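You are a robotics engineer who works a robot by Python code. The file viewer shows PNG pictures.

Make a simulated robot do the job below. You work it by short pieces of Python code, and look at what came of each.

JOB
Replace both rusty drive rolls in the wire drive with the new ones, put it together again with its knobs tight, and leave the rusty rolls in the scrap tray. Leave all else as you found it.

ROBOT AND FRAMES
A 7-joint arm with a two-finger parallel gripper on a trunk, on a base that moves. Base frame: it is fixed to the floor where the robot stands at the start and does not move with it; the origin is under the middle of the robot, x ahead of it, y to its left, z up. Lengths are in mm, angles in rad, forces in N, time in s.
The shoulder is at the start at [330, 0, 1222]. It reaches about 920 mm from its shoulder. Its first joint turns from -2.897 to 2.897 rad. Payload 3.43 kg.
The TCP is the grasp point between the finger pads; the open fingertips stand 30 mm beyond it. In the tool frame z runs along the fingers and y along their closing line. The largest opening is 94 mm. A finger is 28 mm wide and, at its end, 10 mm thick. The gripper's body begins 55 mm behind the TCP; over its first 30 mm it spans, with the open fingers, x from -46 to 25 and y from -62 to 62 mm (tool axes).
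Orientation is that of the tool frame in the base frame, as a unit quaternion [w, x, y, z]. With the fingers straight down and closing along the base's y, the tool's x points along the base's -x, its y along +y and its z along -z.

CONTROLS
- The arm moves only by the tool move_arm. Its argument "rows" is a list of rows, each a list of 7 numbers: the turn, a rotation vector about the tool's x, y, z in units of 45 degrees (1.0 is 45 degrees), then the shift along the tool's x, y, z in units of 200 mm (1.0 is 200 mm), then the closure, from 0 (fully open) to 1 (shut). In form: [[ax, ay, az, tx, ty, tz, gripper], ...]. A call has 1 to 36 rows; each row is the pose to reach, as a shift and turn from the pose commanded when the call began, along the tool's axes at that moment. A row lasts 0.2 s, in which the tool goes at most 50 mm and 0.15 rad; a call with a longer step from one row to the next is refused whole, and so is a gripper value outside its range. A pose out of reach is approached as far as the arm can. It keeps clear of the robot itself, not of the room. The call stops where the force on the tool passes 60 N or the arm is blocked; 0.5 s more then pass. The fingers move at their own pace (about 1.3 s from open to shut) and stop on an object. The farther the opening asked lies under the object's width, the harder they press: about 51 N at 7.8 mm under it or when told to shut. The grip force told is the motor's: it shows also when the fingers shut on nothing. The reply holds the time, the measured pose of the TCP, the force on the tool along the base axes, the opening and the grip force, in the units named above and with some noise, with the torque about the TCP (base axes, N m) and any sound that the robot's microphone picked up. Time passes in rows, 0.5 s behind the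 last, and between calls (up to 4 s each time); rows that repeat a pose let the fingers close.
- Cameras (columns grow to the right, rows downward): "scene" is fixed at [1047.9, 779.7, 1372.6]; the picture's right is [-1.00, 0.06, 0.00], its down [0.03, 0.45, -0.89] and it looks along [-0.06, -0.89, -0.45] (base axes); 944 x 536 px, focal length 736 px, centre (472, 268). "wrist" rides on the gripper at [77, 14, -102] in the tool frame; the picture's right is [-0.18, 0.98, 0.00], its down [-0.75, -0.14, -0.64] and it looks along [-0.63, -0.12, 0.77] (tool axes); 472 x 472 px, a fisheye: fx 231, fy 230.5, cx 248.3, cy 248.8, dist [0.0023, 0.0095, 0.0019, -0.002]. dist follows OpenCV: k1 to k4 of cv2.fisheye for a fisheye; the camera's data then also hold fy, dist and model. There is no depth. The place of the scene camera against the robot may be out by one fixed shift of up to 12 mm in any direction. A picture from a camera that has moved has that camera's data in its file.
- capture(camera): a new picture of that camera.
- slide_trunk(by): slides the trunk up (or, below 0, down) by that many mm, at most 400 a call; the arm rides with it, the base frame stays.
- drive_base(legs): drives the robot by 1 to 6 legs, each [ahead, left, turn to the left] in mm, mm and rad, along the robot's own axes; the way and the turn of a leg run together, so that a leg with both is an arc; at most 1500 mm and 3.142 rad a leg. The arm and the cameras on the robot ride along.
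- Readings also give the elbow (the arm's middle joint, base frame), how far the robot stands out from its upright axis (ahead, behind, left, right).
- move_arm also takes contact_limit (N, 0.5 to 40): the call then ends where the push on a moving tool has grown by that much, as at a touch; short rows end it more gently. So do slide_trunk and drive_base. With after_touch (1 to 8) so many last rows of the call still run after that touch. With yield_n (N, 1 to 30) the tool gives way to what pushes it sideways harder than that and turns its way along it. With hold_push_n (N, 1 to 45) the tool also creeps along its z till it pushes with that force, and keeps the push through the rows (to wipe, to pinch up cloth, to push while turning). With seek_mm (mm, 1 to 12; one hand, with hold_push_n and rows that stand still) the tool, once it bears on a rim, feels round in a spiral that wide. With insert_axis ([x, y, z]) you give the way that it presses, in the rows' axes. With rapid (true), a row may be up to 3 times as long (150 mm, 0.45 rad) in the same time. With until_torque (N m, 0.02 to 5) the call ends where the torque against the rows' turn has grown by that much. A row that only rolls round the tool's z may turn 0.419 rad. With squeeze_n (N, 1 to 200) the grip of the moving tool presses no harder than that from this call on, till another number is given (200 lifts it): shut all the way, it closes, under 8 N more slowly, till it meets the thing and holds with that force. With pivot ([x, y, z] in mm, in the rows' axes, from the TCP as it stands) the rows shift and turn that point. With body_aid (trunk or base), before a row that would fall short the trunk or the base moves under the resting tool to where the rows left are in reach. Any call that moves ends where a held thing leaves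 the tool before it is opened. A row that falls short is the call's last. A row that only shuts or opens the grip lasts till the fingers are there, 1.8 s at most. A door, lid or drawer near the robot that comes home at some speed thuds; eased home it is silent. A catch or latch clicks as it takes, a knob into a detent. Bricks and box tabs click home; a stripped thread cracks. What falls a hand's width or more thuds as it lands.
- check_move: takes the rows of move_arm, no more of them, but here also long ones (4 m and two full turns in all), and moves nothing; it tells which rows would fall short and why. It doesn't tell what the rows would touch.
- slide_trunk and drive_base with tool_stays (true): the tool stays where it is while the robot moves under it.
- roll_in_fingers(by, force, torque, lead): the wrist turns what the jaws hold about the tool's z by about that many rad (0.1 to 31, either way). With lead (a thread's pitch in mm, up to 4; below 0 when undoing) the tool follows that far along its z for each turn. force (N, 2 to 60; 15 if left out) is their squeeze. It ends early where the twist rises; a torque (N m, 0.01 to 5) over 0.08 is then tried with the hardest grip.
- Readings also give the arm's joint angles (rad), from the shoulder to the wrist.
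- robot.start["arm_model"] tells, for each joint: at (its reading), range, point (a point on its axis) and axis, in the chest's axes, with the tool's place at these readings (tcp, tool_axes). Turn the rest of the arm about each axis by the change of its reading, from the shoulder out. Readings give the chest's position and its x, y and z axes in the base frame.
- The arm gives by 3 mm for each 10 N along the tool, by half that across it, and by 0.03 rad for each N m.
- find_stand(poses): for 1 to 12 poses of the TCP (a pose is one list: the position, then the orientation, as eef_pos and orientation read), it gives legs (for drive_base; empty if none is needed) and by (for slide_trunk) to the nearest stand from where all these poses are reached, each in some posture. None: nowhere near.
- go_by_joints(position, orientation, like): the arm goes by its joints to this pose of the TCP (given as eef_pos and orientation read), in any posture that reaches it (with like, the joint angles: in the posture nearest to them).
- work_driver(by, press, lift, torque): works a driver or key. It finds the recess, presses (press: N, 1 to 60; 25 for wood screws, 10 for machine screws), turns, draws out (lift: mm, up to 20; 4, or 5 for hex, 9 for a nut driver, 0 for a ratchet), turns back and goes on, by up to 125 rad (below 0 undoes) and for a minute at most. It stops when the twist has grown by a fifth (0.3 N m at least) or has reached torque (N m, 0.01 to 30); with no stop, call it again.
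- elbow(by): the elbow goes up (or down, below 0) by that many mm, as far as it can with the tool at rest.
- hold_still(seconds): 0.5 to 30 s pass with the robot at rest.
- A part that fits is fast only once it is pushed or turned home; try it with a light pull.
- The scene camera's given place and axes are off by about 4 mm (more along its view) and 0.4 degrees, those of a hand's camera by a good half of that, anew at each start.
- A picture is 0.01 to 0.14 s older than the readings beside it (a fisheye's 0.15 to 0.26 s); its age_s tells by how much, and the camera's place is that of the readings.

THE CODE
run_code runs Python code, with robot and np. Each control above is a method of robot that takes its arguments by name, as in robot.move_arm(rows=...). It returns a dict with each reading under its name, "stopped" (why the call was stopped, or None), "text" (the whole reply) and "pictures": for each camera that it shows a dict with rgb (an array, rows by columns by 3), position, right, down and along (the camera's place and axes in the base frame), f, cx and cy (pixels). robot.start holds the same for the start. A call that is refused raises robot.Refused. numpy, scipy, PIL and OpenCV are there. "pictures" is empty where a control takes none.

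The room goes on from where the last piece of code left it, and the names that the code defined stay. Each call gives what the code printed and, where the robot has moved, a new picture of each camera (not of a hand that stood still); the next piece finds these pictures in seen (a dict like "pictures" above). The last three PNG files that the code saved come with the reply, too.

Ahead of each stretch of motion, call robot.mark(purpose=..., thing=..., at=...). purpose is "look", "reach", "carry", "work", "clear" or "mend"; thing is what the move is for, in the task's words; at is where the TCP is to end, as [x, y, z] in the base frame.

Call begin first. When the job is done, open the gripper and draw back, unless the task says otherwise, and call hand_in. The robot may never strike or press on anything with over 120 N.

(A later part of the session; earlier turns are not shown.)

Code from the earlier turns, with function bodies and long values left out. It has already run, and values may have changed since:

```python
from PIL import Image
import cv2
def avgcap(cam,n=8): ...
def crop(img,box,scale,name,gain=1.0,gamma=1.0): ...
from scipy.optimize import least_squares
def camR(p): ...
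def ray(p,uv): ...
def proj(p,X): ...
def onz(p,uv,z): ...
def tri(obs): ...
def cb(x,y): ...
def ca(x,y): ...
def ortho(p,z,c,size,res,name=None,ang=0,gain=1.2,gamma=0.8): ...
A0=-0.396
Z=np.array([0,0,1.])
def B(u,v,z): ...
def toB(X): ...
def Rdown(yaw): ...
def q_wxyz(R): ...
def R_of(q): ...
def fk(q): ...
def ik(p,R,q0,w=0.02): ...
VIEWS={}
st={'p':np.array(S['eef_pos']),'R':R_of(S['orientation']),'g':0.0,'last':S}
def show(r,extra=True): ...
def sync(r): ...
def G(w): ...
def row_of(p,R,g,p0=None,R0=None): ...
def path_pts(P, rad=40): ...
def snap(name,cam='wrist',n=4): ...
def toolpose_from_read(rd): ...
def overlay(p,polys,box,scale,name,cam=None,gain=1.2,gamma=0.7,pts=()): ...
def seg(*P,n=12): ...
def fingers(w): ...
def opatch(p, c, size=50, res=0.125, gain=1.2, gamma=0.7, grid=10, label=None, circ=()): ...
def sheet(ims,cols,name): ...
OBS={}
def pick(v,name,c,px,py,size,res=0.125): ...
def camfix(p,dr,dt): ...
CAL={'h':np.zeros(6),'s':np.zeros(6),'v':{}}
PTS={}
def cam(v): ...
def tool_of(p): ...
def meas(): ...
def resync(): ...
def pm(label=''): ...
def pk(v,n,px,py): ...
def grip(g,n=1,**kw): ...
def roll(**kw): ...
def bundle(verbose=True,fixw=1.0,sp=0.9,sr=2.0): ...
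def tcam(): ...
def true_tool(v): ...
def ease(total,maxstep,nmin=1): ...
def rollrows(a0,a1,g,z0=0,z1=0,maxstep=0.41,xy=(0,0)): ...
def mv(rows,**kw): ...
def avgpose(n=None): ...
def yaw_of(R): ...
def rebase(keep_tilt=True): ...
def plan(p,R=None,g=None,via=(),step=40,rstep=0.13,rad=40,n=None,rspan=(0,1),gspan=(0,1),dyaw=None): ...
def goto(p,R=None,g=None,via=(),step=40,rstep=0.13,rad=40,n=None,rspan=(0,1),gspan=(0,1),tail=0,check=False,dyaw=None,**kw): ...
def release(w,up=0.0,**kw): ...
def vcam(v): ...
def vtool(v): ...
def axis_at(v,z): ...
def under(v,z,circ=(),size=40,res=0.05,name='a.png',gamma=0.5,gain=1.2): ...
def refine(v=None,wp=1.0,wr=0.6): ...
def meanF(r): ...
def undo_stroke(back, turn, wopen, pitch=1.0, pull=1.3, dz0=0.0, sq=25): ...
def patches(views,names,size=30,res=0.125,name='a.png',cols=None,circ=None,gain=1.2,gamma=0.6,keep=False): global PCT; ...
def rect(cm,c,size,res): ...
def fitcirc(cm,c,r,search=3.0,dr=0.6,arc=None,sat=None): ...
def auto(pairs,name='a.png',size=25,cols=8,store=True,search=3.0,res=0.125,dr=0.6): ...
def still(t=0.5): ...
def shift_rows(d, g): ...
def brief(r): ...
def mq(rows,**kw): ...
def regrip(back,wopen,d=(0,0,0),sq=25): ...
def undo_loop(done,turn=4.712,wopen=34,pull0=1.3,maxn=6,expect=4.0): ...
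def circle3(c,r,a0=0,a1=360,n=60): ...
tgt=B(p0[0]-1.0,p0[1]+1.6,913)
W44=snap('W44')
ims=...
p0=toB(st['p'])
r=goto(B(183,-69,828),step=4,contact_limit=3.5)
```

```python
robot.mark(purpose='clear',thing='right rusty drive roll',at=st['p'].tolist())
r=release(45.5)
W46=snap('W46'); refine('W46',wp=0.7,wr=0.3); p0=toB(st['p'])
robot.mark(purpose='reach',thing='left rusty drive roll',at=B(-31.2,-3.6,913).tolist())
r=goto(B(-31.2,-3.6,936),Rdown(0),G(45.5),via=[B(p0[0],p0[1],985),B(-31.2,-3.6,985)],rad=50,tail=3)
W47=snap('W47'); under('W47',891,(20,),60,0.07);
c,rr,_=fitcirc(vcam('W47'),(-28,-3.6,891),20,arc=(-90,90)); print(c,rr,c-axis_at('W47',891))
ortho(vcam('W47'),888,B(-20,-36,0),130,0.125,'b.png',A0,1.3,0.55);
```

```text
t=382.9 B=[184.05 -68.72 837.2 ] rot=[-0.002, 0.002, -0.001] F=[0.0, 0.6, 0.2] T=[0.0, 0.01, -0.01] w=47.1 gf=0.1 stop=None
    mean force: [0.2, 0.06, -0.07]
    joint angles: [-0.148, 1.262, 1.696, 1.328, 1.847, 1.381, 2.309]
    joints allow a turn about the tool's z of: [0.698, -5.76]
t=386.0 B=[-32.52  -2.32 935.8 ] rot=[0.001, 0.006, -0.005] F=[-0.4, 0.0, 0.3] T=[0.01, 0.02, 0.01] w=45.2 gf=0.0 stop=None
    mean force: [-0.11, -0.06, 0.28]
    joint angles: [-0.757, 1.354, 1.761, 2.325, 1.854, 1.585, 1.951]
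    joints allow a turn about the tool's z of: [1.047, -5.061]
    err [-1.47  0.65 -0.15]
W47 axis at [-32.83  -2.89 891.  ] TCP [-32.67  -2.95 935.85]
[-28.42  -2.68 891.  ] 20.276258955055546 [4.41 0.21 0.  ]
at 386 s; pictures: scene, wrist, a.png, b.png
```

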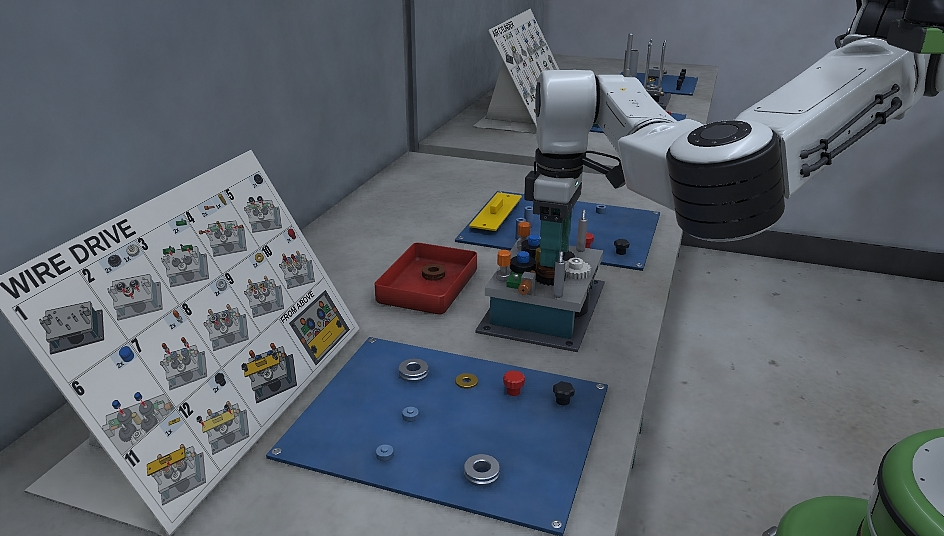

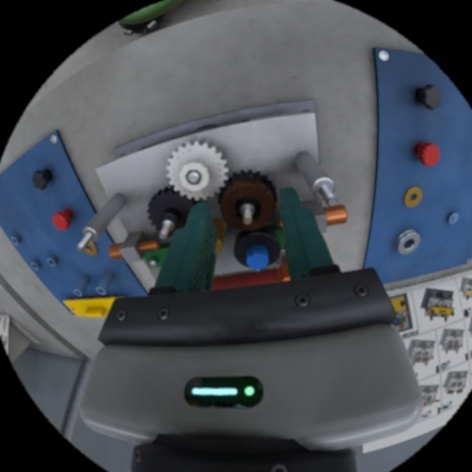

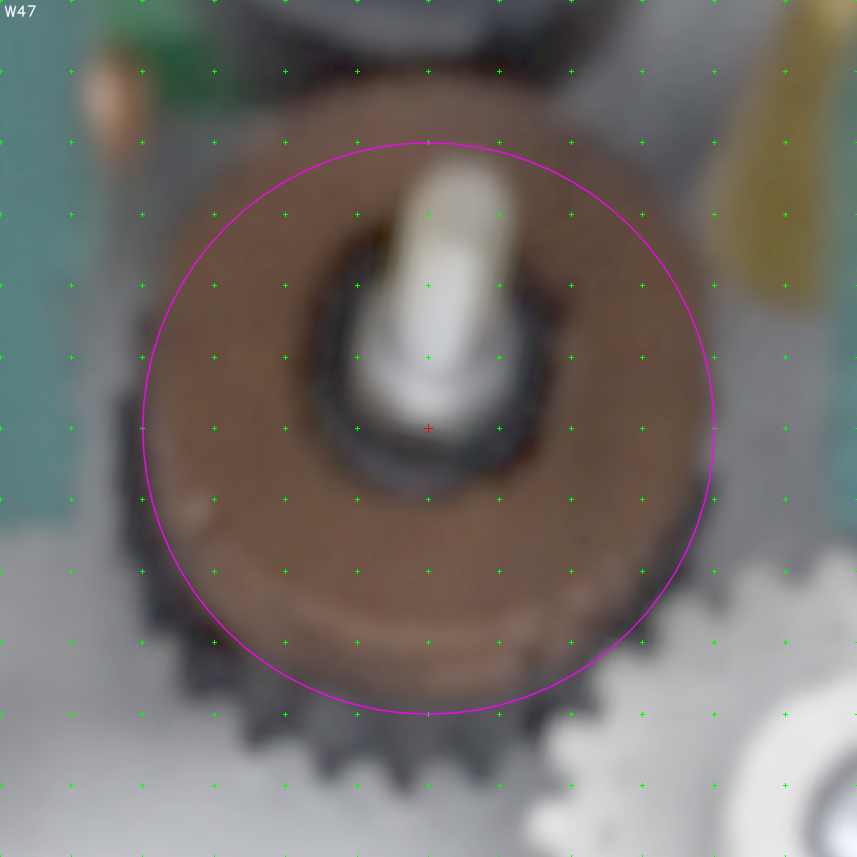

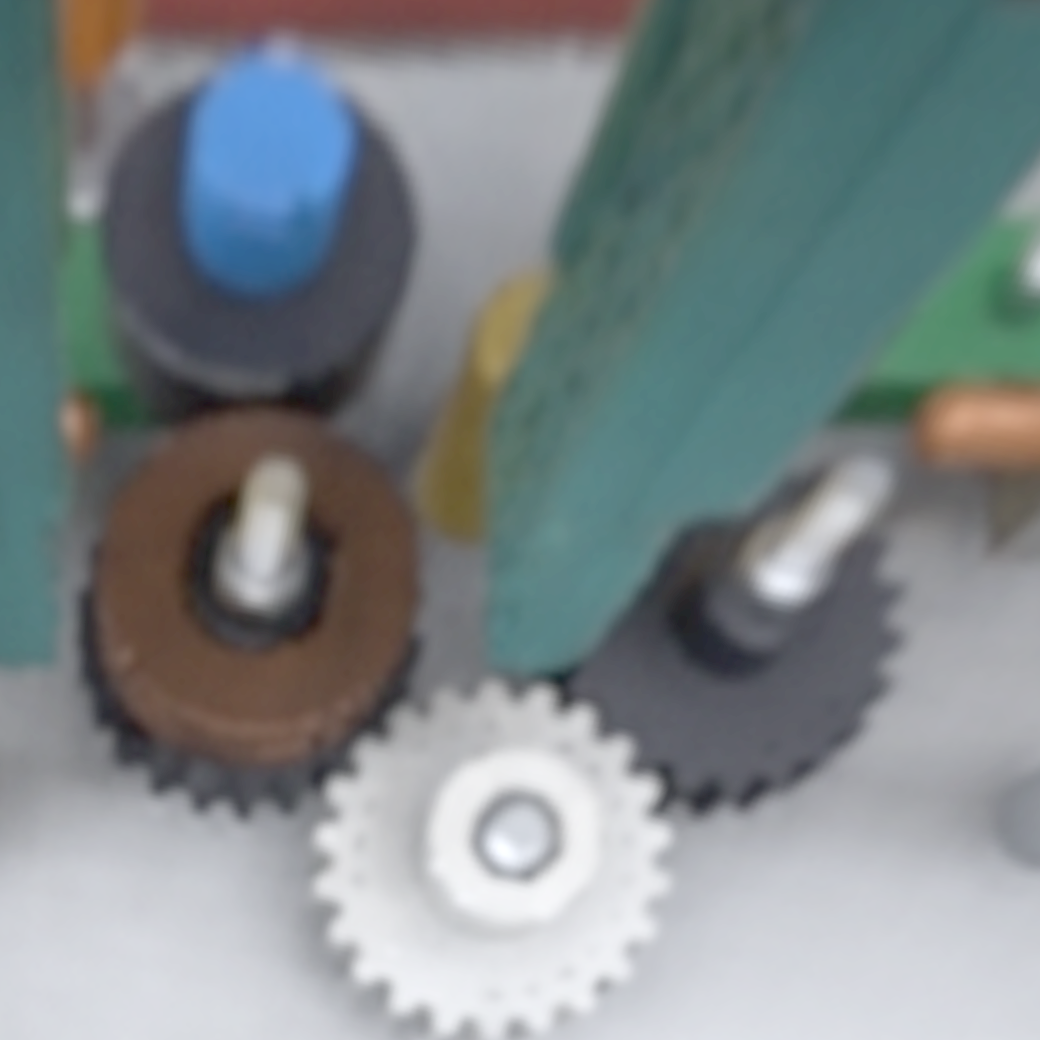

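```python
refine('W47',wr=0.3); p0=toB(st['p'])
tgt=B(p0[0]+1.3,p0[1],913)
r=goto(tgt,Rdown(0),via=[tgt+Z*17],rad=5,step=6,contact_limit=5,tail=1)
assert not r['stopped']
r=grip(1.0,1,squeeze_n=30); W48=snap('W48')
assert 38<r['gripper_width']<41
robot.mark(purpose='carry',thing='left rusty drive roll',at=B(183,-5,838).tolist())
r=goto(st['p']+Z*18,step=5,contact_limit=15)
assert not r['stopped']
p0=toB(st['p'])
r=goto(B(183,-5,848),Rdown(0),via=[B(p0[0],p0[1],990),B(183,-5,990)],rad=38,step=36)
r=goto(B(183,-5,828),step=4,contact_limit=3.5)
W49=snap('W49')
```

```text
t=387.4 B=[-30.62  -2.72 913.4 ] rot=[0.001, 0.006, -0.003] F=[0.0, 0.0, -0.8] T=[0.0, 0.02, -0.01] w=45.2 gf=0.0 stop=None
    joint angles: [-0.757, 1.318, 1.806, 2.295, 1.911, 1.569, 1.969]
    joints allow a turn about the tool's z of: [1.047, -5.061]
    err [0.46 0.44 0.2 ]
t=388.4 B=[-30.3  -2.7 913.3] rot=[0.001, 0.006, -0.003] F=[0.3, -0.1, -0.9] T=[-0.01, 0.02, 0.0] w=39.2 gf=28.2 stop=None
    mean force: [0.32, -0.09, 0.11]
    joint angles: [-0.757, 1.318, 1.806, 2.295, 1.909, 1.569, 1.97]
    joints allow a turn about the tool's z of: [1.047, -5.061]
t=389.9 B=[-31.58  -5.62 931.7 ] rot=[0.001, 0.006, -0.003] F=[-0.2, -0.2, -0.8] T=[-0.02, 0.0, 0.0] w=39.2 gf=27.1 stop=None
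    joint angles: [-0.75, 1.344, 1.765, 2.316, 1.864, 1.587, 1.953]
    joints allow a turn about the tool's z of: [1.047, -5.061]
    err [-0.37 -2.43  0.6 ]
t=393.0 B=[185.31  -5.88 846.4 ] rot=[-0.001, 0.004, -0.003] F=[0.4, 0.3, -1.4] T=[0.0, -0.01, -0.02] w=39.2 gf=27.8 stop=None
    joint angles: [-0.246, 1.274, 1.686, 1.326, 1.834, 1.395, 2.416]
    joints allow a turn about the tool's z of: [0.524, -5.934]
    err [ 2.53 -1.84 -1.43]
t=394.6 B=[183.65  -6.57 837.1 ] rot=[-0.001, 0.004, -0.003] F=[0.6, 1.1, -1.6] T=[0.02, 0.02, -0.01] w=39.2 gf=28.0 stop=stopped in row 6: the force on the tool changed by as much as was asked; the commanded pose now lies on the row's line, as far along as the tool got
    joint angles: [-0.243, 1.262, 1.696, 1.316, 1.841, 1.379, 2.419]
    joints allow a turn about the tool's z of: [0.524, -5.76]
    stopped in row 6: the force on the tool changed by as much as was asked; the commanded pose now lies on the row's line, as far along as the tool got
    err [ 0.38 -1.85  8.49]
at 395 s; pictures: scene, wrist
```

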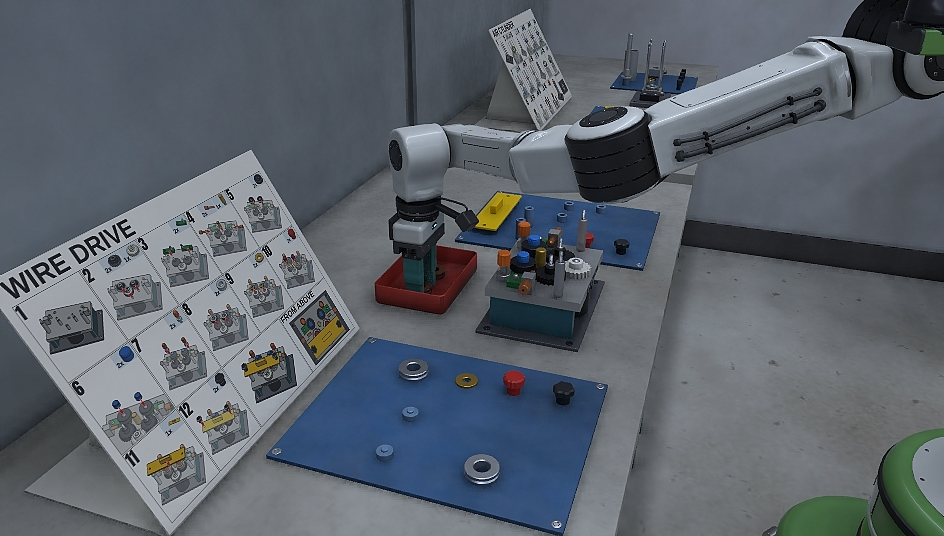

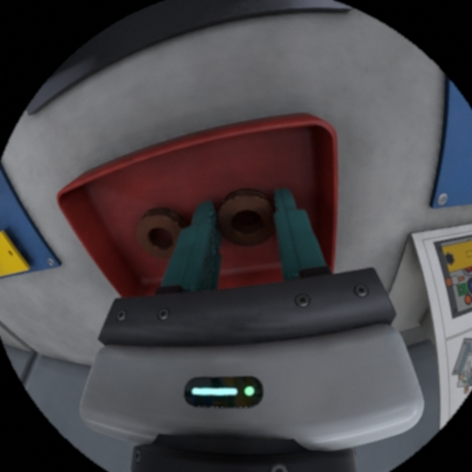

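```python
robot.mark(purpose='clear',thing='left rusty drive roll',at=st['p'].tolist())
r=release(47)
W50=snap('W50')
PTS['roll1']=B(103.5,211,817.5); PTS['roll2']=B(-38,353,817.5)
patches(['W31','W32','W33','W47','P0'],['roll1'],size=56,res=0.16,circ={'roll1':(9,20)},name='a.png',cols=5,gamma=0.8)
patches(['W15','W36','P0'],['roll2'],size=56,res=0.16,circ={'roll2':(9,20)},name='b.png',cols=5,gamma=0.8)
```

```text
t=395.3 B=[183.73  -4.69 836.1 ] rot=[-0.001, 0.004, -0.003] F=[0.5, -0.3, -0.3] T=[0.01, -0.02, -0.02] w=47.2 gf=0.1 stop=None
    mean force: [0.21, -0.09, 0.19]
    joint angles: [-0.244, 1.262, 1.698, 1.314, 1.841, 1.379, 2.421]
    joints allow a turn about the tool's z of: [0.524, -5.76]
at 395 s; pictures: scene, wrist, a.png, b.png
```

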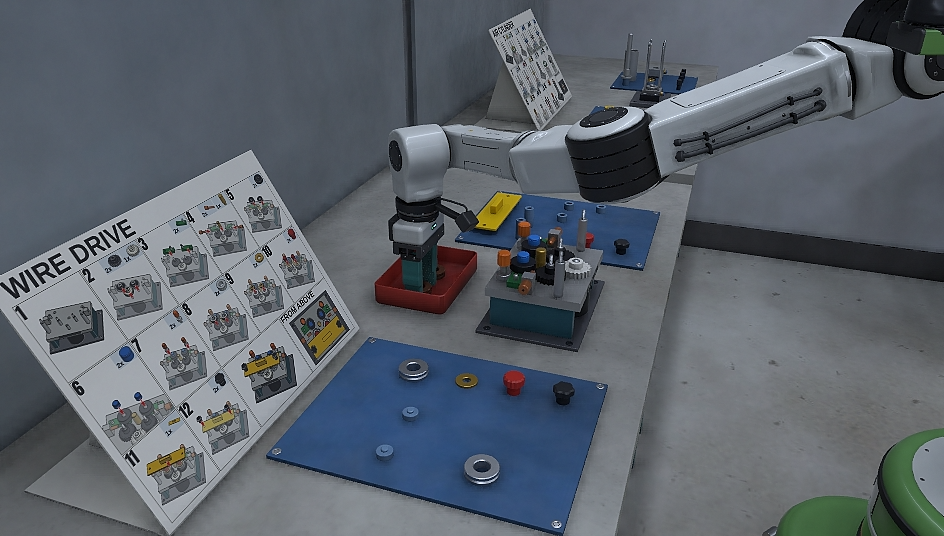

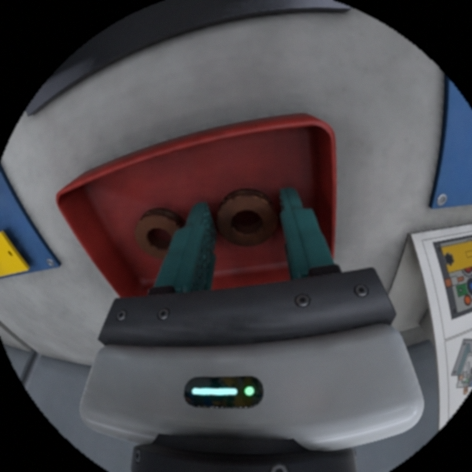

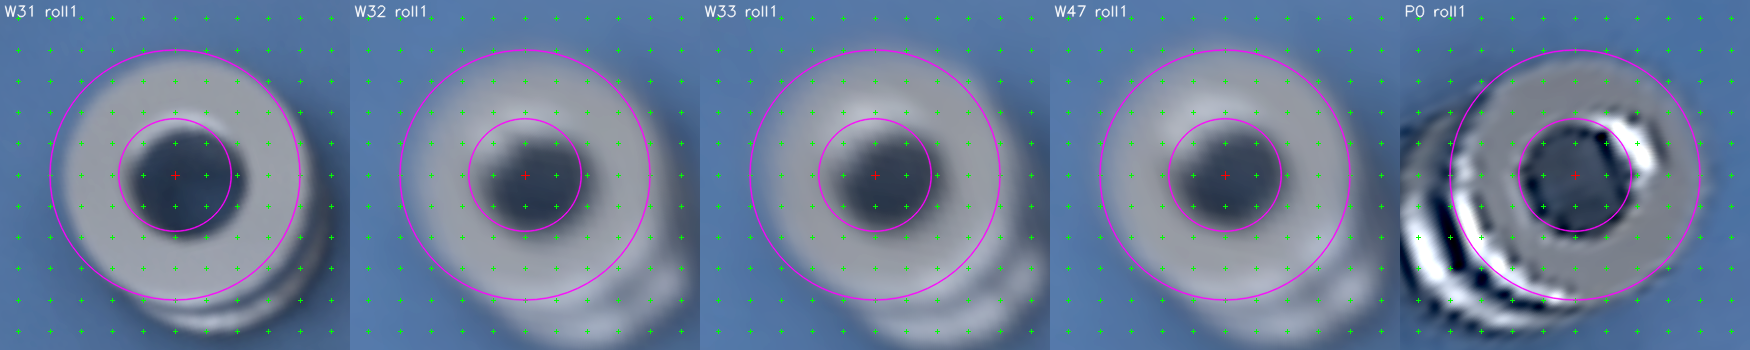

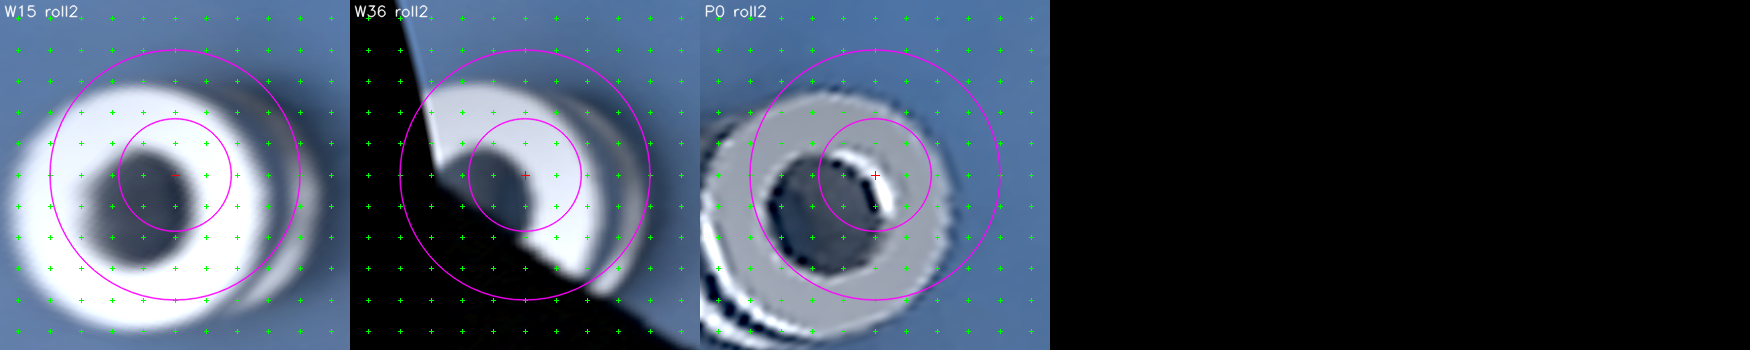

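```python
def offs(c,yaw,d=3.0): return np.array([c[0]-d*np.cos(yaw),c[1]-d*np.sin(yaw)])
refine('W50',wp=0.7,wr=0.3); p0=toB(st['p'])
yw=0.35; g=offs((102.8,209.7),yw)
robot.mark(purpose='reach',thing='first new drive roll',at=B(g[0],g[1],839.5).tolist())
r=goto(B(g[0],g[1],858),Rdown(yw),G(49),via=[B(p0[0],p0[1],915),B(g[0],g[1],915)],rad=30,tail=3,rspan=(0.15,0.95),gspan=(0.4,0.8))
W51=snap('W51'); under('W51',817.3,(20,9),60,0.07,gamma=0.9);
c,rr,_=fitcirc(vcam('W51'),(102.8,209.7,817.3),19.8,arc=(-100,100)); print(c,rr,c-axis_at('W51',817.3))
```

```text
t=398.5 B=[ 97.41 207.21 859.1 ] rot=[-0.002, 0.002, 0.35] F=[0.6, -0.1, -0.1] T=[0.0, 0.01, 0.0] w=49.4 gf=0.1 stop=None
    mean force: [0.04, 0.07, -0.23]
    joint angles: [-0.721, 1.29, 1.712, 1.511, 1.845, 1.419, 2.353]
    joints allow a turn about the tool's z of: [0.698, -5.934]
    err [-2.38 -1.31  1.6 ]
W51 axis at [ 97.66 207.32 817.3 ] TCP [ 97.6  207.36 859.6 ]
[103.39 209.69 817.3 ] 19.911960625696715 [5.73 2.37 0.  ]
at 399 s; pictures: scene, wrist, a.png
```

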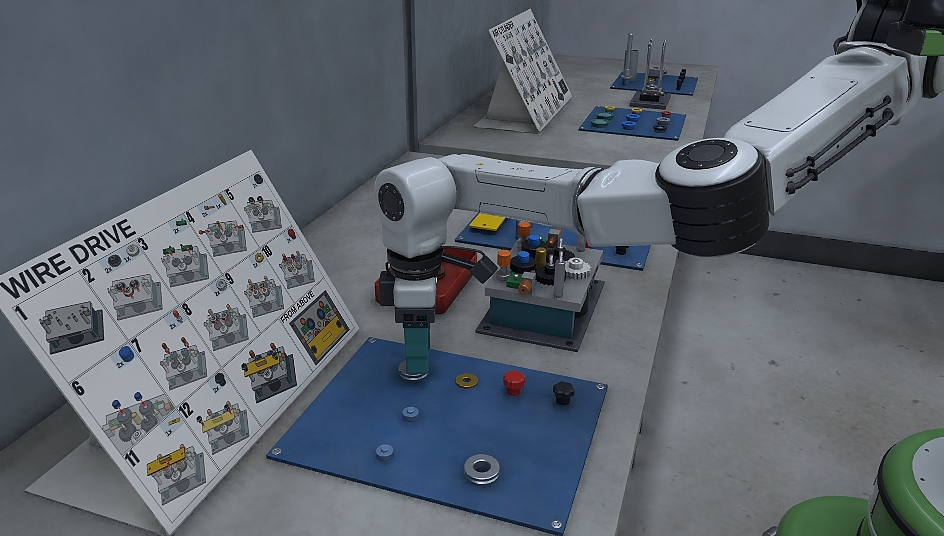

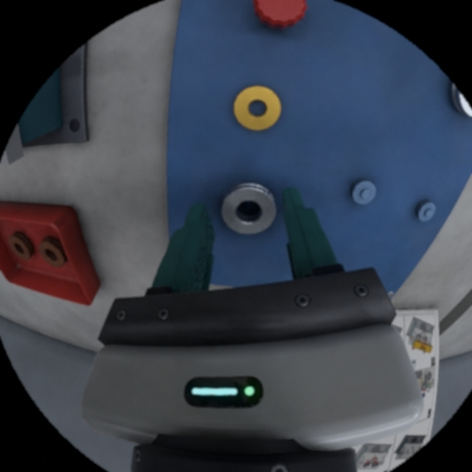

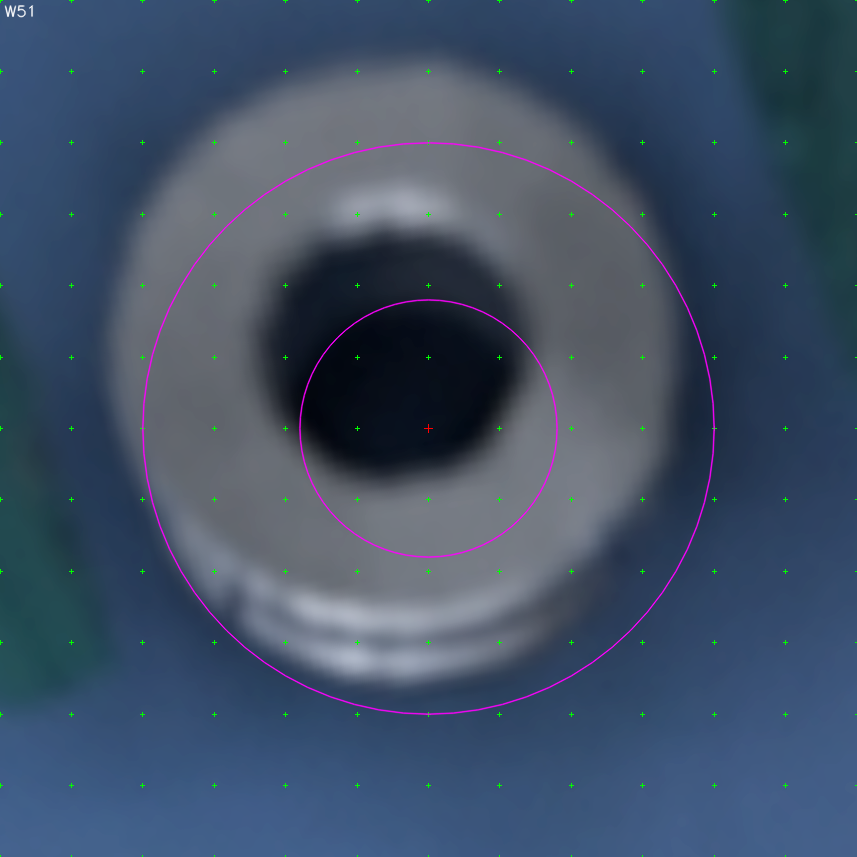

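```python
refine('W51',wr=0.3); p0=toB(st['p'])
tgt=B(p0[0]+2.9,p0[1]+1.35,839.2)
r=goto(tgt,Rdown(yw),G(46),via=[tgt+Z*13],rad=5,step=9)
r=grip(1.0,1,squeeze_n=40); W52=snap('W52')
assert 38<r['gripper_width']<41
def held_offset(v,ztool,r,arc=(-100,100),guess=(-3,0)):
    # centre of a round thing held at tool depth ztool, in tool axes
    t=tcam(); cm=dict(t); cm['rgb']=VIEWS[v]['rgb']
    R=Rdown(0); cm['position']=B(0,0,1000)+R.apply(t['position']); M=R.as_matrix()@camR(t); cm['right'],cm['down'],cm['along']=M.T
    c,rr,_=fitcirc(cm,(-guess[0],guess[1],1000-ztool),r,arc=arc)
    return np.array([-c[0],c[1]]),rr,opatch(cm,c,2*r+16,0.1,1.2,0.7,grid=5,label=v,circ=(rr,))
o,rr,im=held_offset('W52',22,19.9); print(o,rr)
refine('W52',wr=0.3); p0=toB(st['p'])
robot.mark(purpose='carry',thing='first new drive roll',at=B(-31,-67.8,913).tolist())
r=goto(B(-31,-67.8,953),Rdown(0),via=[B(p0[0],p0[1],990),B(-31,-67.8,995)],rad=50,tail=3,rspan=(0.1,0.9))
W53=snap('W53'); o2,rr,im2=held_offset('W53',22,19.9); print(o2,rr); sheet([im,im2],2,'a.png')
auto([('W53',n) for n in 'wg blL m2 n1 orR orL t2 s2'.split()],'b.png',size=30)
```

```text
t=399.7 B=[100.42 209.34 838.4 ] rot=[-0.001, 0.004, 0.35] F=[0.1, -0.1, 0.0] T=[0.02, 0.02, 0.0] w=46.0 gf=0.1 stop=None
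    joint angles: [-0.702, 1.265, 1.73, 1.459, 1.857, 1.388, 2.377]
    joints allow a turn about the tool's z of: [0.524, -5.934]
    err [-0.12 -0.19 -0.5 ]
t=400.7 B=[100.95 209.88 839.2 ] rot=[-0.001, 0.004, 0.35] F=[-0.3, -0.1, 1.0] T=[-0.01, 0.02, 0.0] w=39.0 gf=38.4 stop=None
    mean force: [-0.3, -0.14, 0.46]
    joint angles: [-0.7, 1.267, 1.73, 1.457, 1.857, 1.388, 2.377]
    joints allow a turn about the tool's z of: [0.524, -5.934]
[-4.05 -0.26] 18.86674032016394
t=404.2 B=[-29.6  -67.65 953.8 ] rot=[0.005, -0.005, 0.002] F=[-0.5, -0.1, -0.3] T=[-0.01, 0.04, 0.02] w=39.0 gf=38.1 stop=None
    mean force: [0.2, -0.08, -1.19]
    joint angles: [-0.592, 1.375, 1.709, 2.346, 1.808, 1.614, 1.772]
    joints allow a turn about the tool's z of: [1.222, -4.887]
    err [0.56 0.27 0.48]
[-3.99 -0.01] 18.916719917572113
at 404 s; pictures: scene, wrist, a.png, b.png
```

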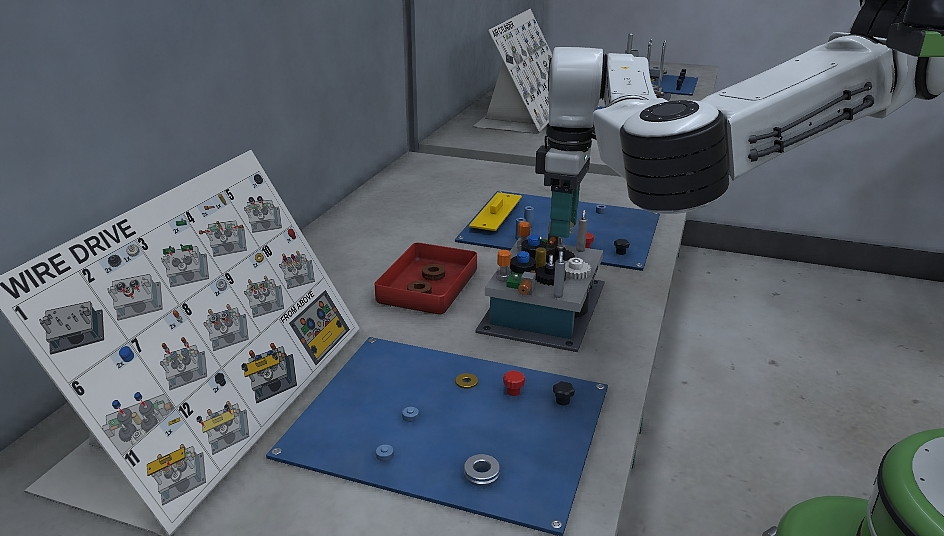

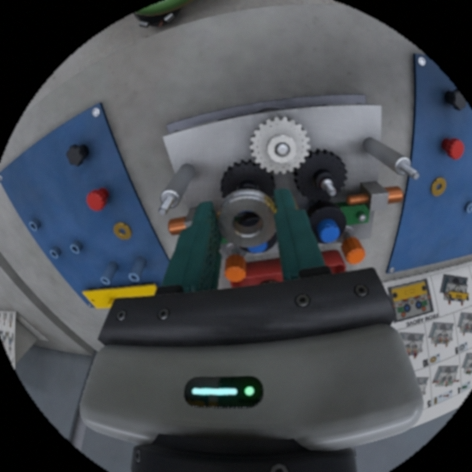

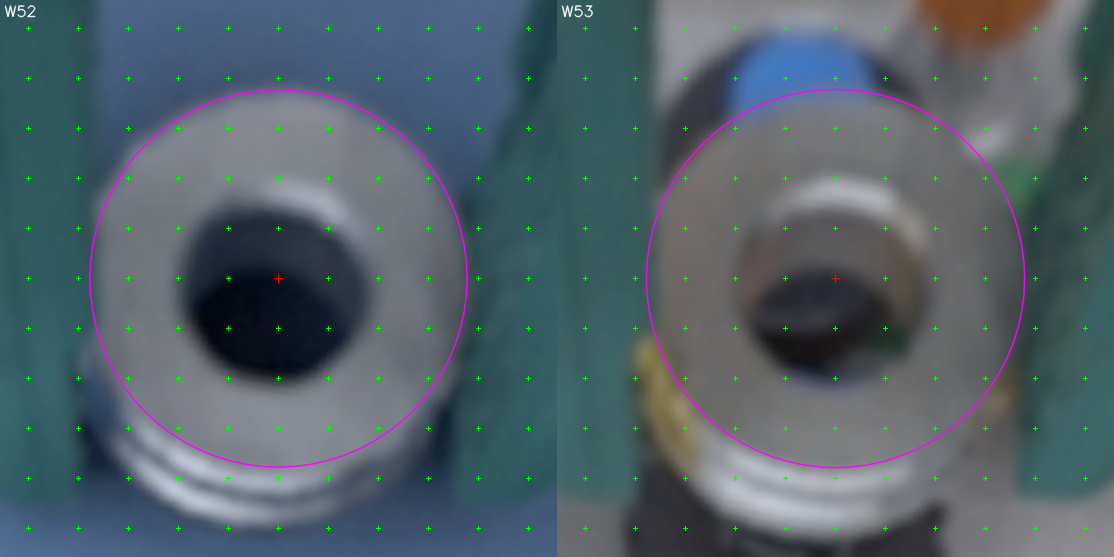

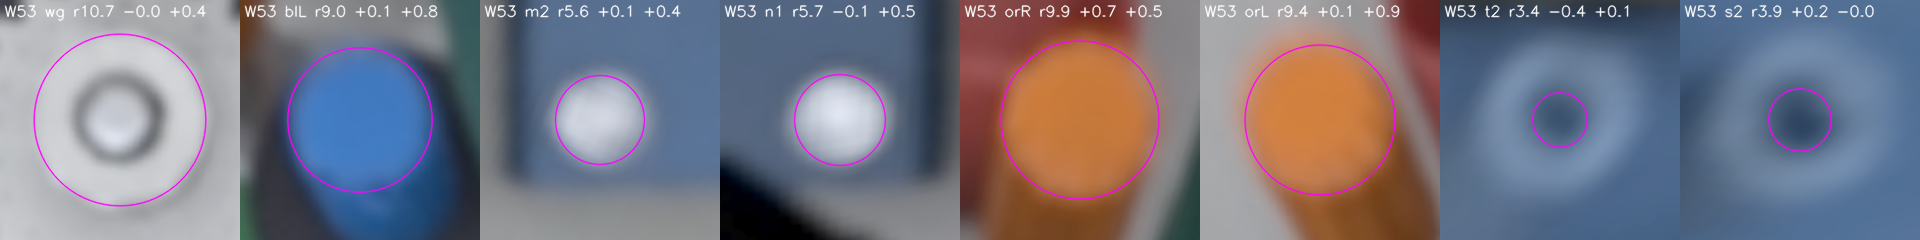

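```python
def pnp(v,names=None,sp=0.9,sr=2.0,quiet=False):
    ns=[n for (w,n) in OBS if w==v and n in PTS and (names is None or n in names)]
    X=np.array([PTS[n] for n in ns]); uv=np.array([OBS[(v,n)] for n in ns]); p=VIEWS[v]
    pri=np.zeros(6); d=np.array(p['read']['eef_pos'])-tool_of(p)[0]
    if np.linalg.norm(d)<5: pri[3:]=0.5*camR(p).T@d
    def f(x):
        e=CAL['h']+x; return np.r_[((proj(camfix(p,e[:3]/1000,e[3:]),X)-uv)/0.25).ravel(),(x-pri)/[sr,sr,sr,sp,sp,sp]]
    s=least_squares(f,pri,loss='soft_l1',f_scale=1.5); CAL['v'][v]=s.x; tp,R=true_tool(v)
    if not quiet: print(v,'TCP',toB(tp),(R*Rdown(0).inv()).as_rotvec().round(4).tolist(),'res',dict(zip(ns,np.linalg.norm(s.fun[:-6].reshape(-1,2),axis=1).__mul__(0.25).round(1).tolist())))
    return tp,R
def locate(v,names,name='b.png',**kw):
    auto([(v,n) for n in names.split()],name,size=30,**kw); return pnp(v)
def tip_at(v,o,depth):  # bench position of a point given in tool axes
    p,R=vtool(v); return toB(p+R.apply([o[0],o[1],depth]))
pnp('W53'); print(tip_at('W53',(-2.9,0),34))
refine('W53',wr=0.6)
r=goto(B(-31.0,-67.7,929),Rdown(0),step=9,tail=3)
W54=snap('W54'); locate('W54','wg blL m2 n1 t2 s2'); print(tip_at('W54',(-2.9,0),34))
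under('W54',vtool('W54')[0][2]-22,(),60,0.07,gamma=0.7);
```

```text
W53 TCP [-30.31 -68.09 953.17] [0.0027, -0.0021, 0.0034] res {'wg': 0.2, 'blL': 0.1, 'm2': 0.1, 'n1': 0.1, 'orR': 0.4, 'orL': 0.2, 't2': 0.4, 's2': 0.1}
[-27.38 -67.97 919.17]
t=405.7 B=[-32.08 -67.93 927.  ] rot=[-0.0, -0.002, -0.003] F=[-0.1, -0.1, -1.6] T=[0.02, 0.03, 0.02] w=39.0 gf=37.7 stop=None
    mean force: [0.53, 0.12, -0.78]
    joint angles: [-0.599, 1.344, 1.775, 2.327, 1.876, 1.581, 1.787]
    joints allow a turn about the tool's z of: [1.222, -4.887]
    err [-1.2   0.1  -1.43]
W54 TCP [-30.95 -68.17 927.16] [-0.0048, -0.0013, -0.0029] res {'wg': 0.1, 'blL': 0.2, 'm2': 0.3, 'n1': 0.5, 't2': 0.0, 's2': 0.2}
[-27.95 -68.31 893.17]
W54 axis at [-30.88 -68.26 905.16] TCP [-30.95 -68.17 927.16]
at 406 s; pictures: scene, wrist, b.png, a.png
```

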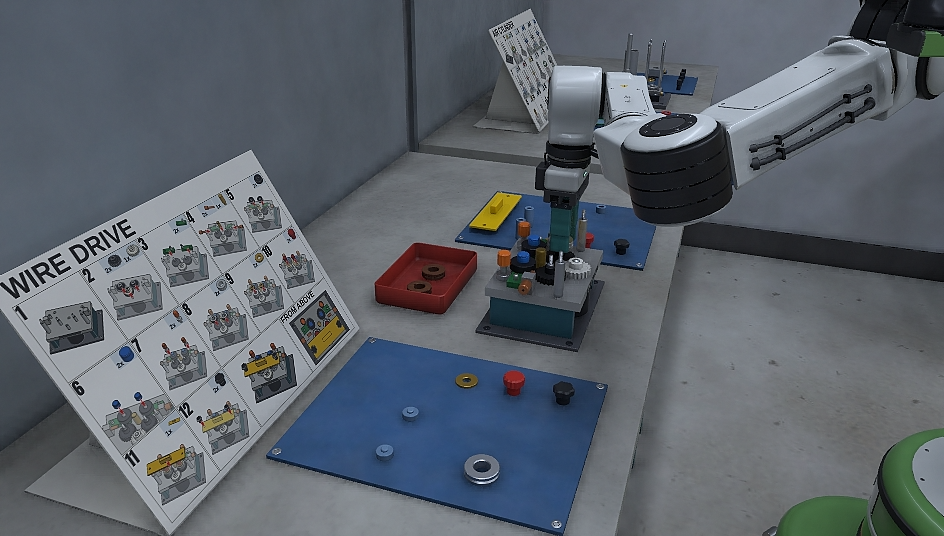

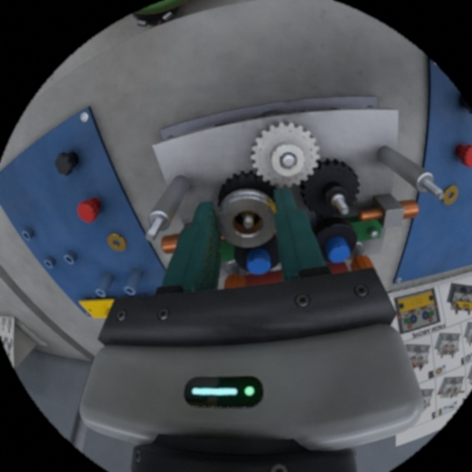

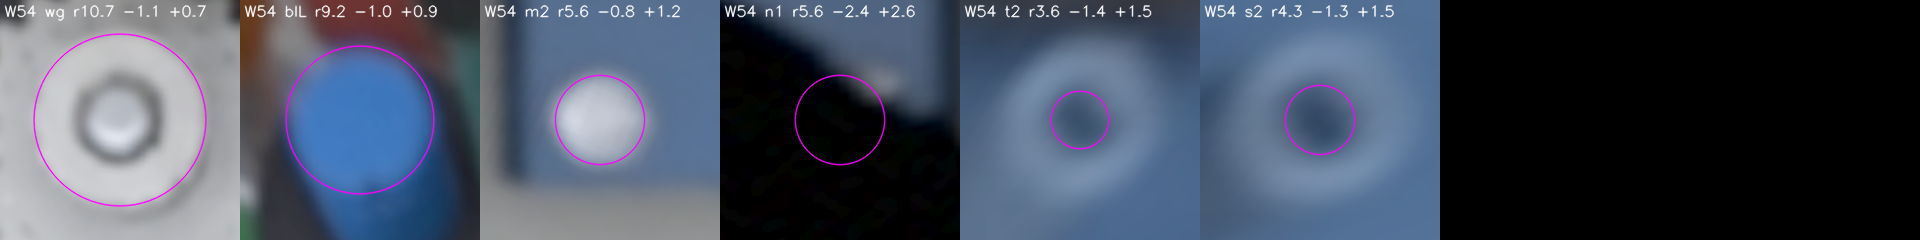

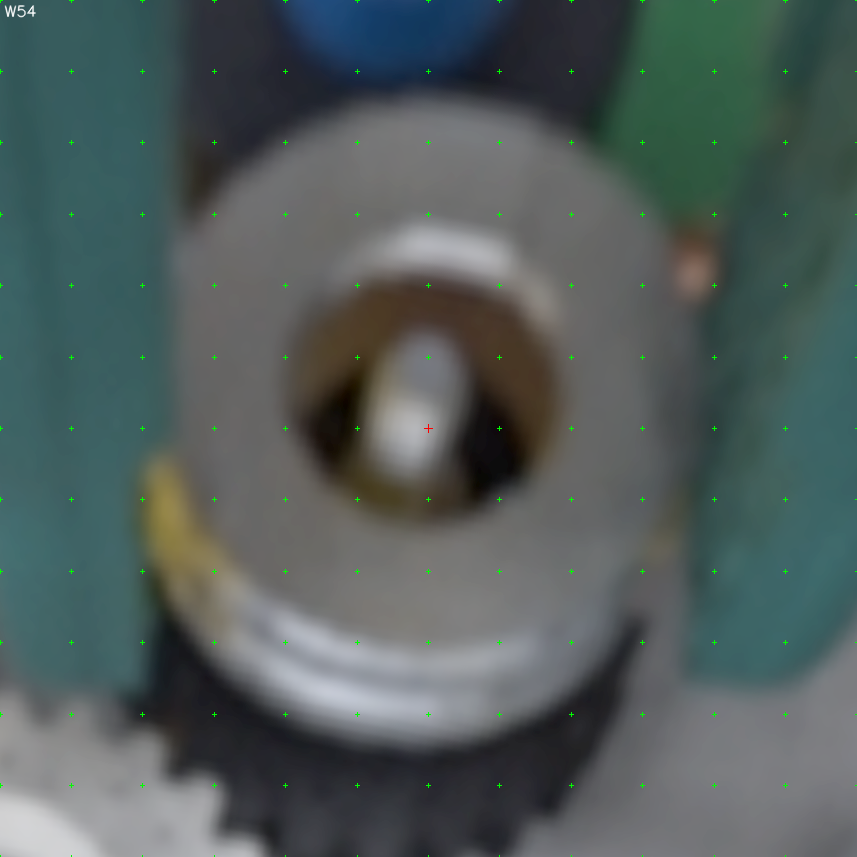

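```python
OBS.pop(('W54','n1')); refine('W54',wr=0.0); p0=toB(st['p'])
robot.mark(purpose='work',thing='first new drive roll',at=B(-31,-67.8,913).tolist())
tgt=B(p0[0]-0.1,p0[1]+0.4,907)
r=goto(tgt,step=3.5,contact_limit=10)
W55=snap('W55'); locate('W55','wg blL m2 t2 s2'); print(tip_at('W55',(-2.9,0),34))
```

```text
t=407.9 B=[-30.69 -67.89 914.7 ] rot=[-0.0, -0.002, -0.003] F=[-0.6, 0.1, 2.1] T=[-0.03, 0.01, 0.02] w=39.0 gf=38.0 stop=stopped in row 8: the force on the tool changed by as much as was asked; the commanded pose now lies on the row's line, as far along as the tool got
    joint angles: [-0.6, 1.328, 1.812, 2.311, 1.911, 1.56, 1.798]
    joints allow a turn about the tool's z of: [1.222, -4.887]
    stopped in row 8: the force on the tool changed by as much as was asked; the commanded pose now lies on the row's line, as far along as the tool got
    err [1.06 0.   7.07]
W55 TCP [-30.88 -67.87 913.86] [-0.0014, -0.0039, -0.0021] res {'wg': 0.6, 'blL': 0.9, 'm2': 0.1, 't2': 2.2, 's2': 0.5}
[-27.84 -67.87 879.87]
at 408 s; pictures: scene, wrist, b.png
```

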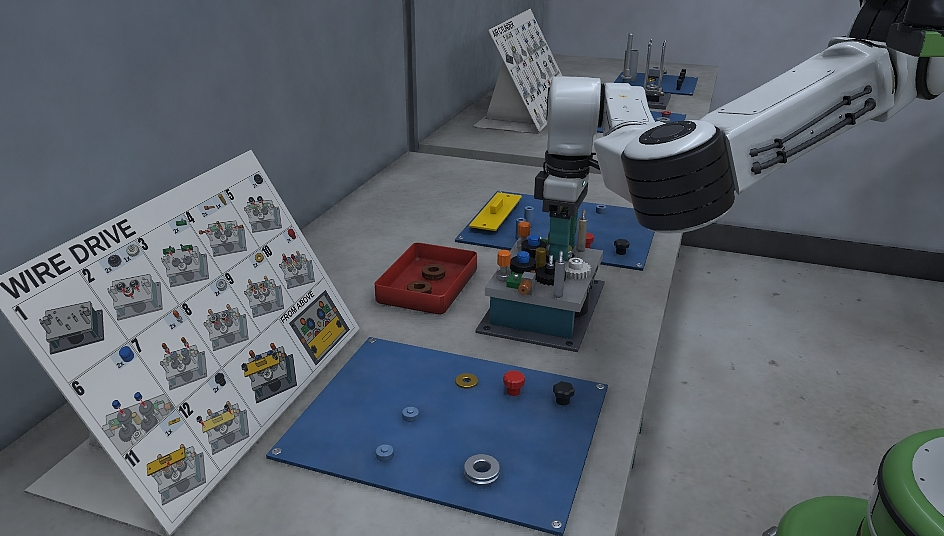

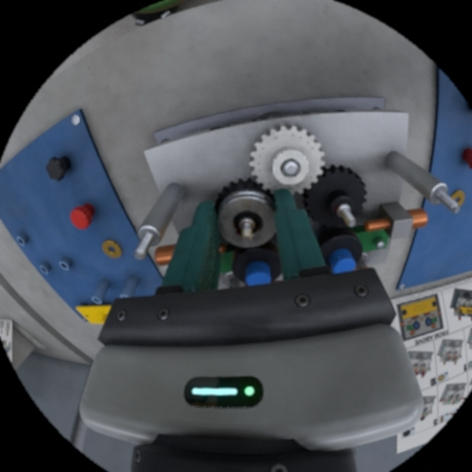

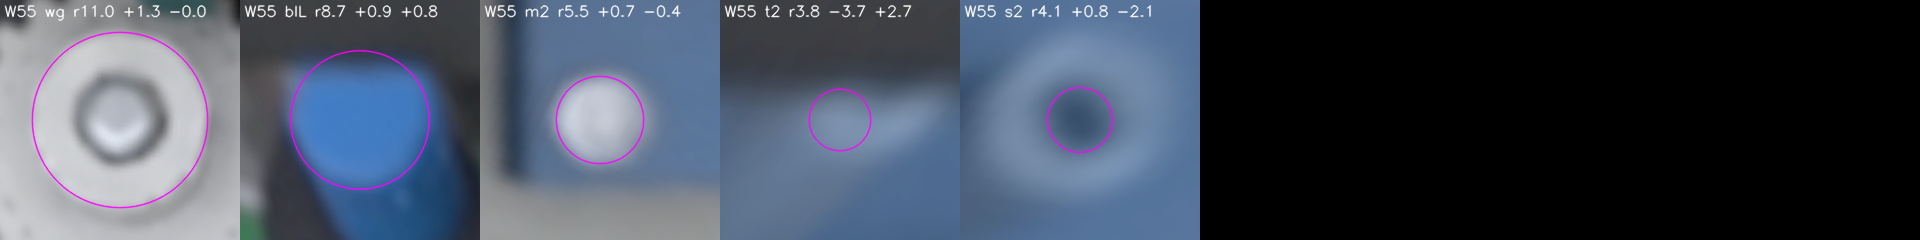

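```python
for n in ('t2','blL'): OBS.pop(('W55',n))
def side(views,box,scale,name,gain=1.4,gamma=0.55,cols=None):
    ims=[]
    for v in views:
        im=(255*np.clip(VIEWS[v]['rgb']*gain/255,0,1)**gamma).astype(np.uint8)
        im=np.array(Image.fromarray(im).crop(box).resize((int((box[2]-box[0])*scale),int((box[3]-box[1])*scale)),Image.BICUBIC))
        for y in range(0,im.shape[0],int(10*scale)): im[y,::6]=(0,255,0)
        cv2.putText(im,v,(4,16),cv2.FONT_HERSHEY_SIMPLEX,0.6,(255,255,255),1,cv2.LINE_AA); ims.append(im)
    sheet(ims,cols or len(ims),name)
side(['W43','W55'],(205,165,305,265),8,'a.png')
```

```text
at 408 s; pictures: a.png
```

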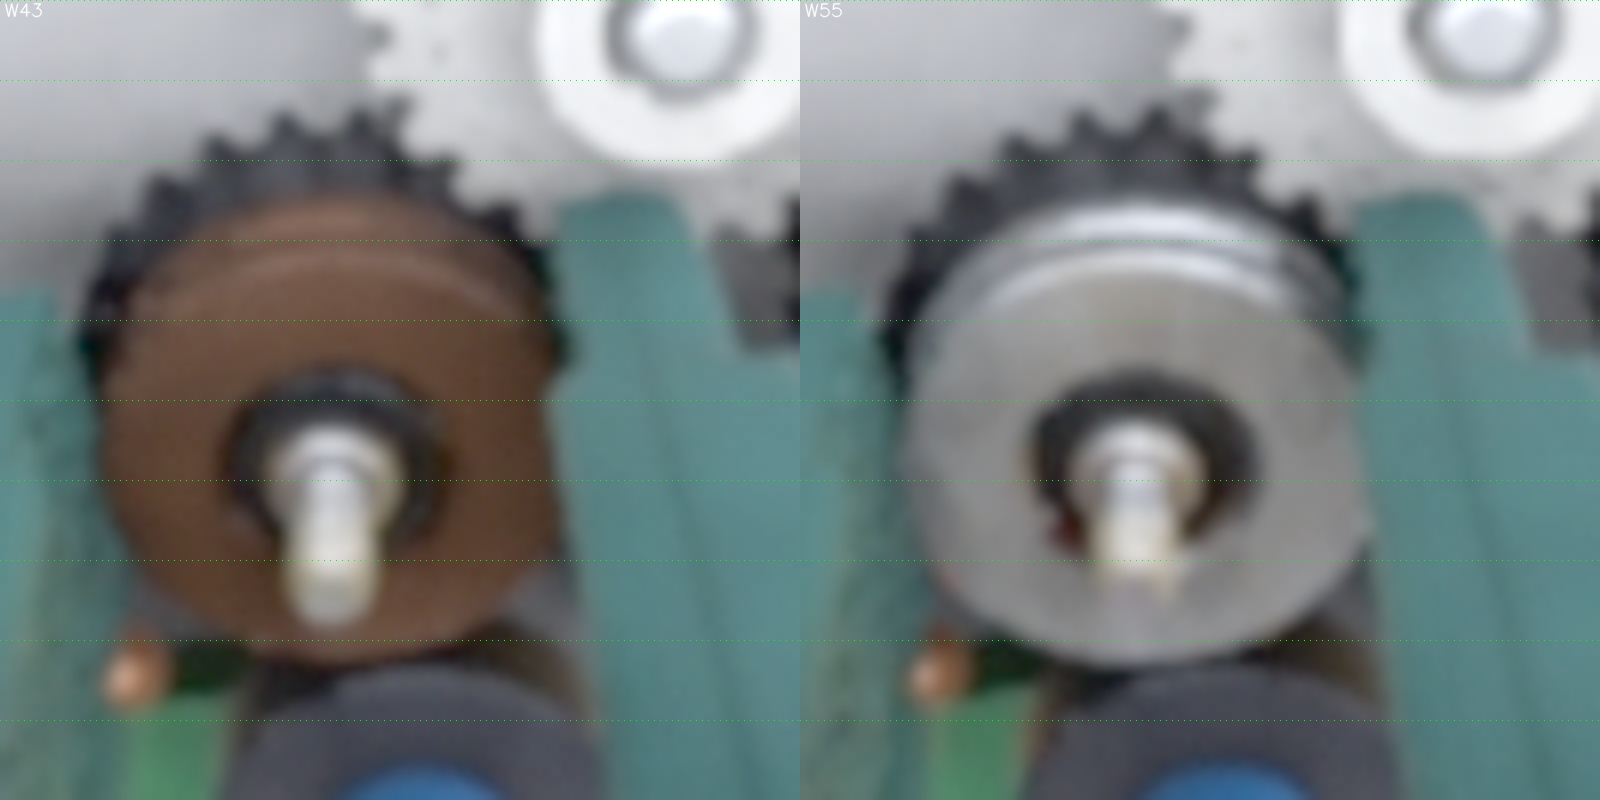

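```python
robot.mark(purpose='clear',thing='first new drive roll',at=st['p'].tolist())
r=release(45.5)
W56=snap('W56'); refine('W56',wp=0.7,wr=0.3); p0=toB(st['p'])
yw=0.6; g=offs((-43.3,360.2),yw)
robot.mark(purpose='reach',thing='second new drive roll',at=B(g[0],g[1],839.5).tolist())
r=goto(B(g[0],g[1],858),Rdown(yw),G(49),via=[B(p0[0],p0[1],1000),B(-25,130,1000),B(g[0],g[1],930)],rad=45,tail=3,rspan=(0.15,0.95),gspan=(0.4,0.8))
W57=snap('W57'); under('W57',817.3,(20,9),60,0.07,gamma=0.9);
c,rr,_=fitcirc(vcam('W57'),(-43.3,360.2,817.3),19.9,arc=(-70,130),dr=0.2); print(c,rr,c-axis_at('W57',817.3))
P57=snap('P57','scene',6); crop(P57['rgb'],(490,205,610,305),10,'b.png',1.3,0.65)
```

```text
t=408.6 B=[-28.51 -65.57 912.7 ] rot=[-0.0, -0.002, -0.003] F=[-0.2, 0.2, 0.1] T=[0.01, 0.0, -0.02] w=45.2 gf=0.1 stop=None
    mean force: [-1.14, 0.34, 0.72]
    joint angles: [-0.6, 1.328, 1.812, 2.306, 1.911, 1.559, 1.801]
    joints allow a turn about the tool's z of: [1.222, -4.887]
t=412.7 B=[-45.88 360.18 855.  ] rot=[0.001, 0.006, 0.6] F=[0.9, -0.6, -1.1] T=[0.02, -0.01, 0.01] w=48.6 gf=0.0 stop=None
    mean force: [-0.21, 0.0, -0.11]
    joint angles: [-1.143, 1.295, 1.756, 1.625, 1.855, 1.412, 2.407]
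    joints allow a turn about the tool's z of: [0.524, -5.934]
    err [-1.02  1.66 -2.42]
W57 axis at [-46.91 360.03 817.3 ] TCP [-46.79 360.17 855.58]
[-44.03 360.71 817.3 ] 19.94019510536537 [2.88 0.68 0.  ]
at 413 s; pictures: scene, wrist, a.png, b.png
```

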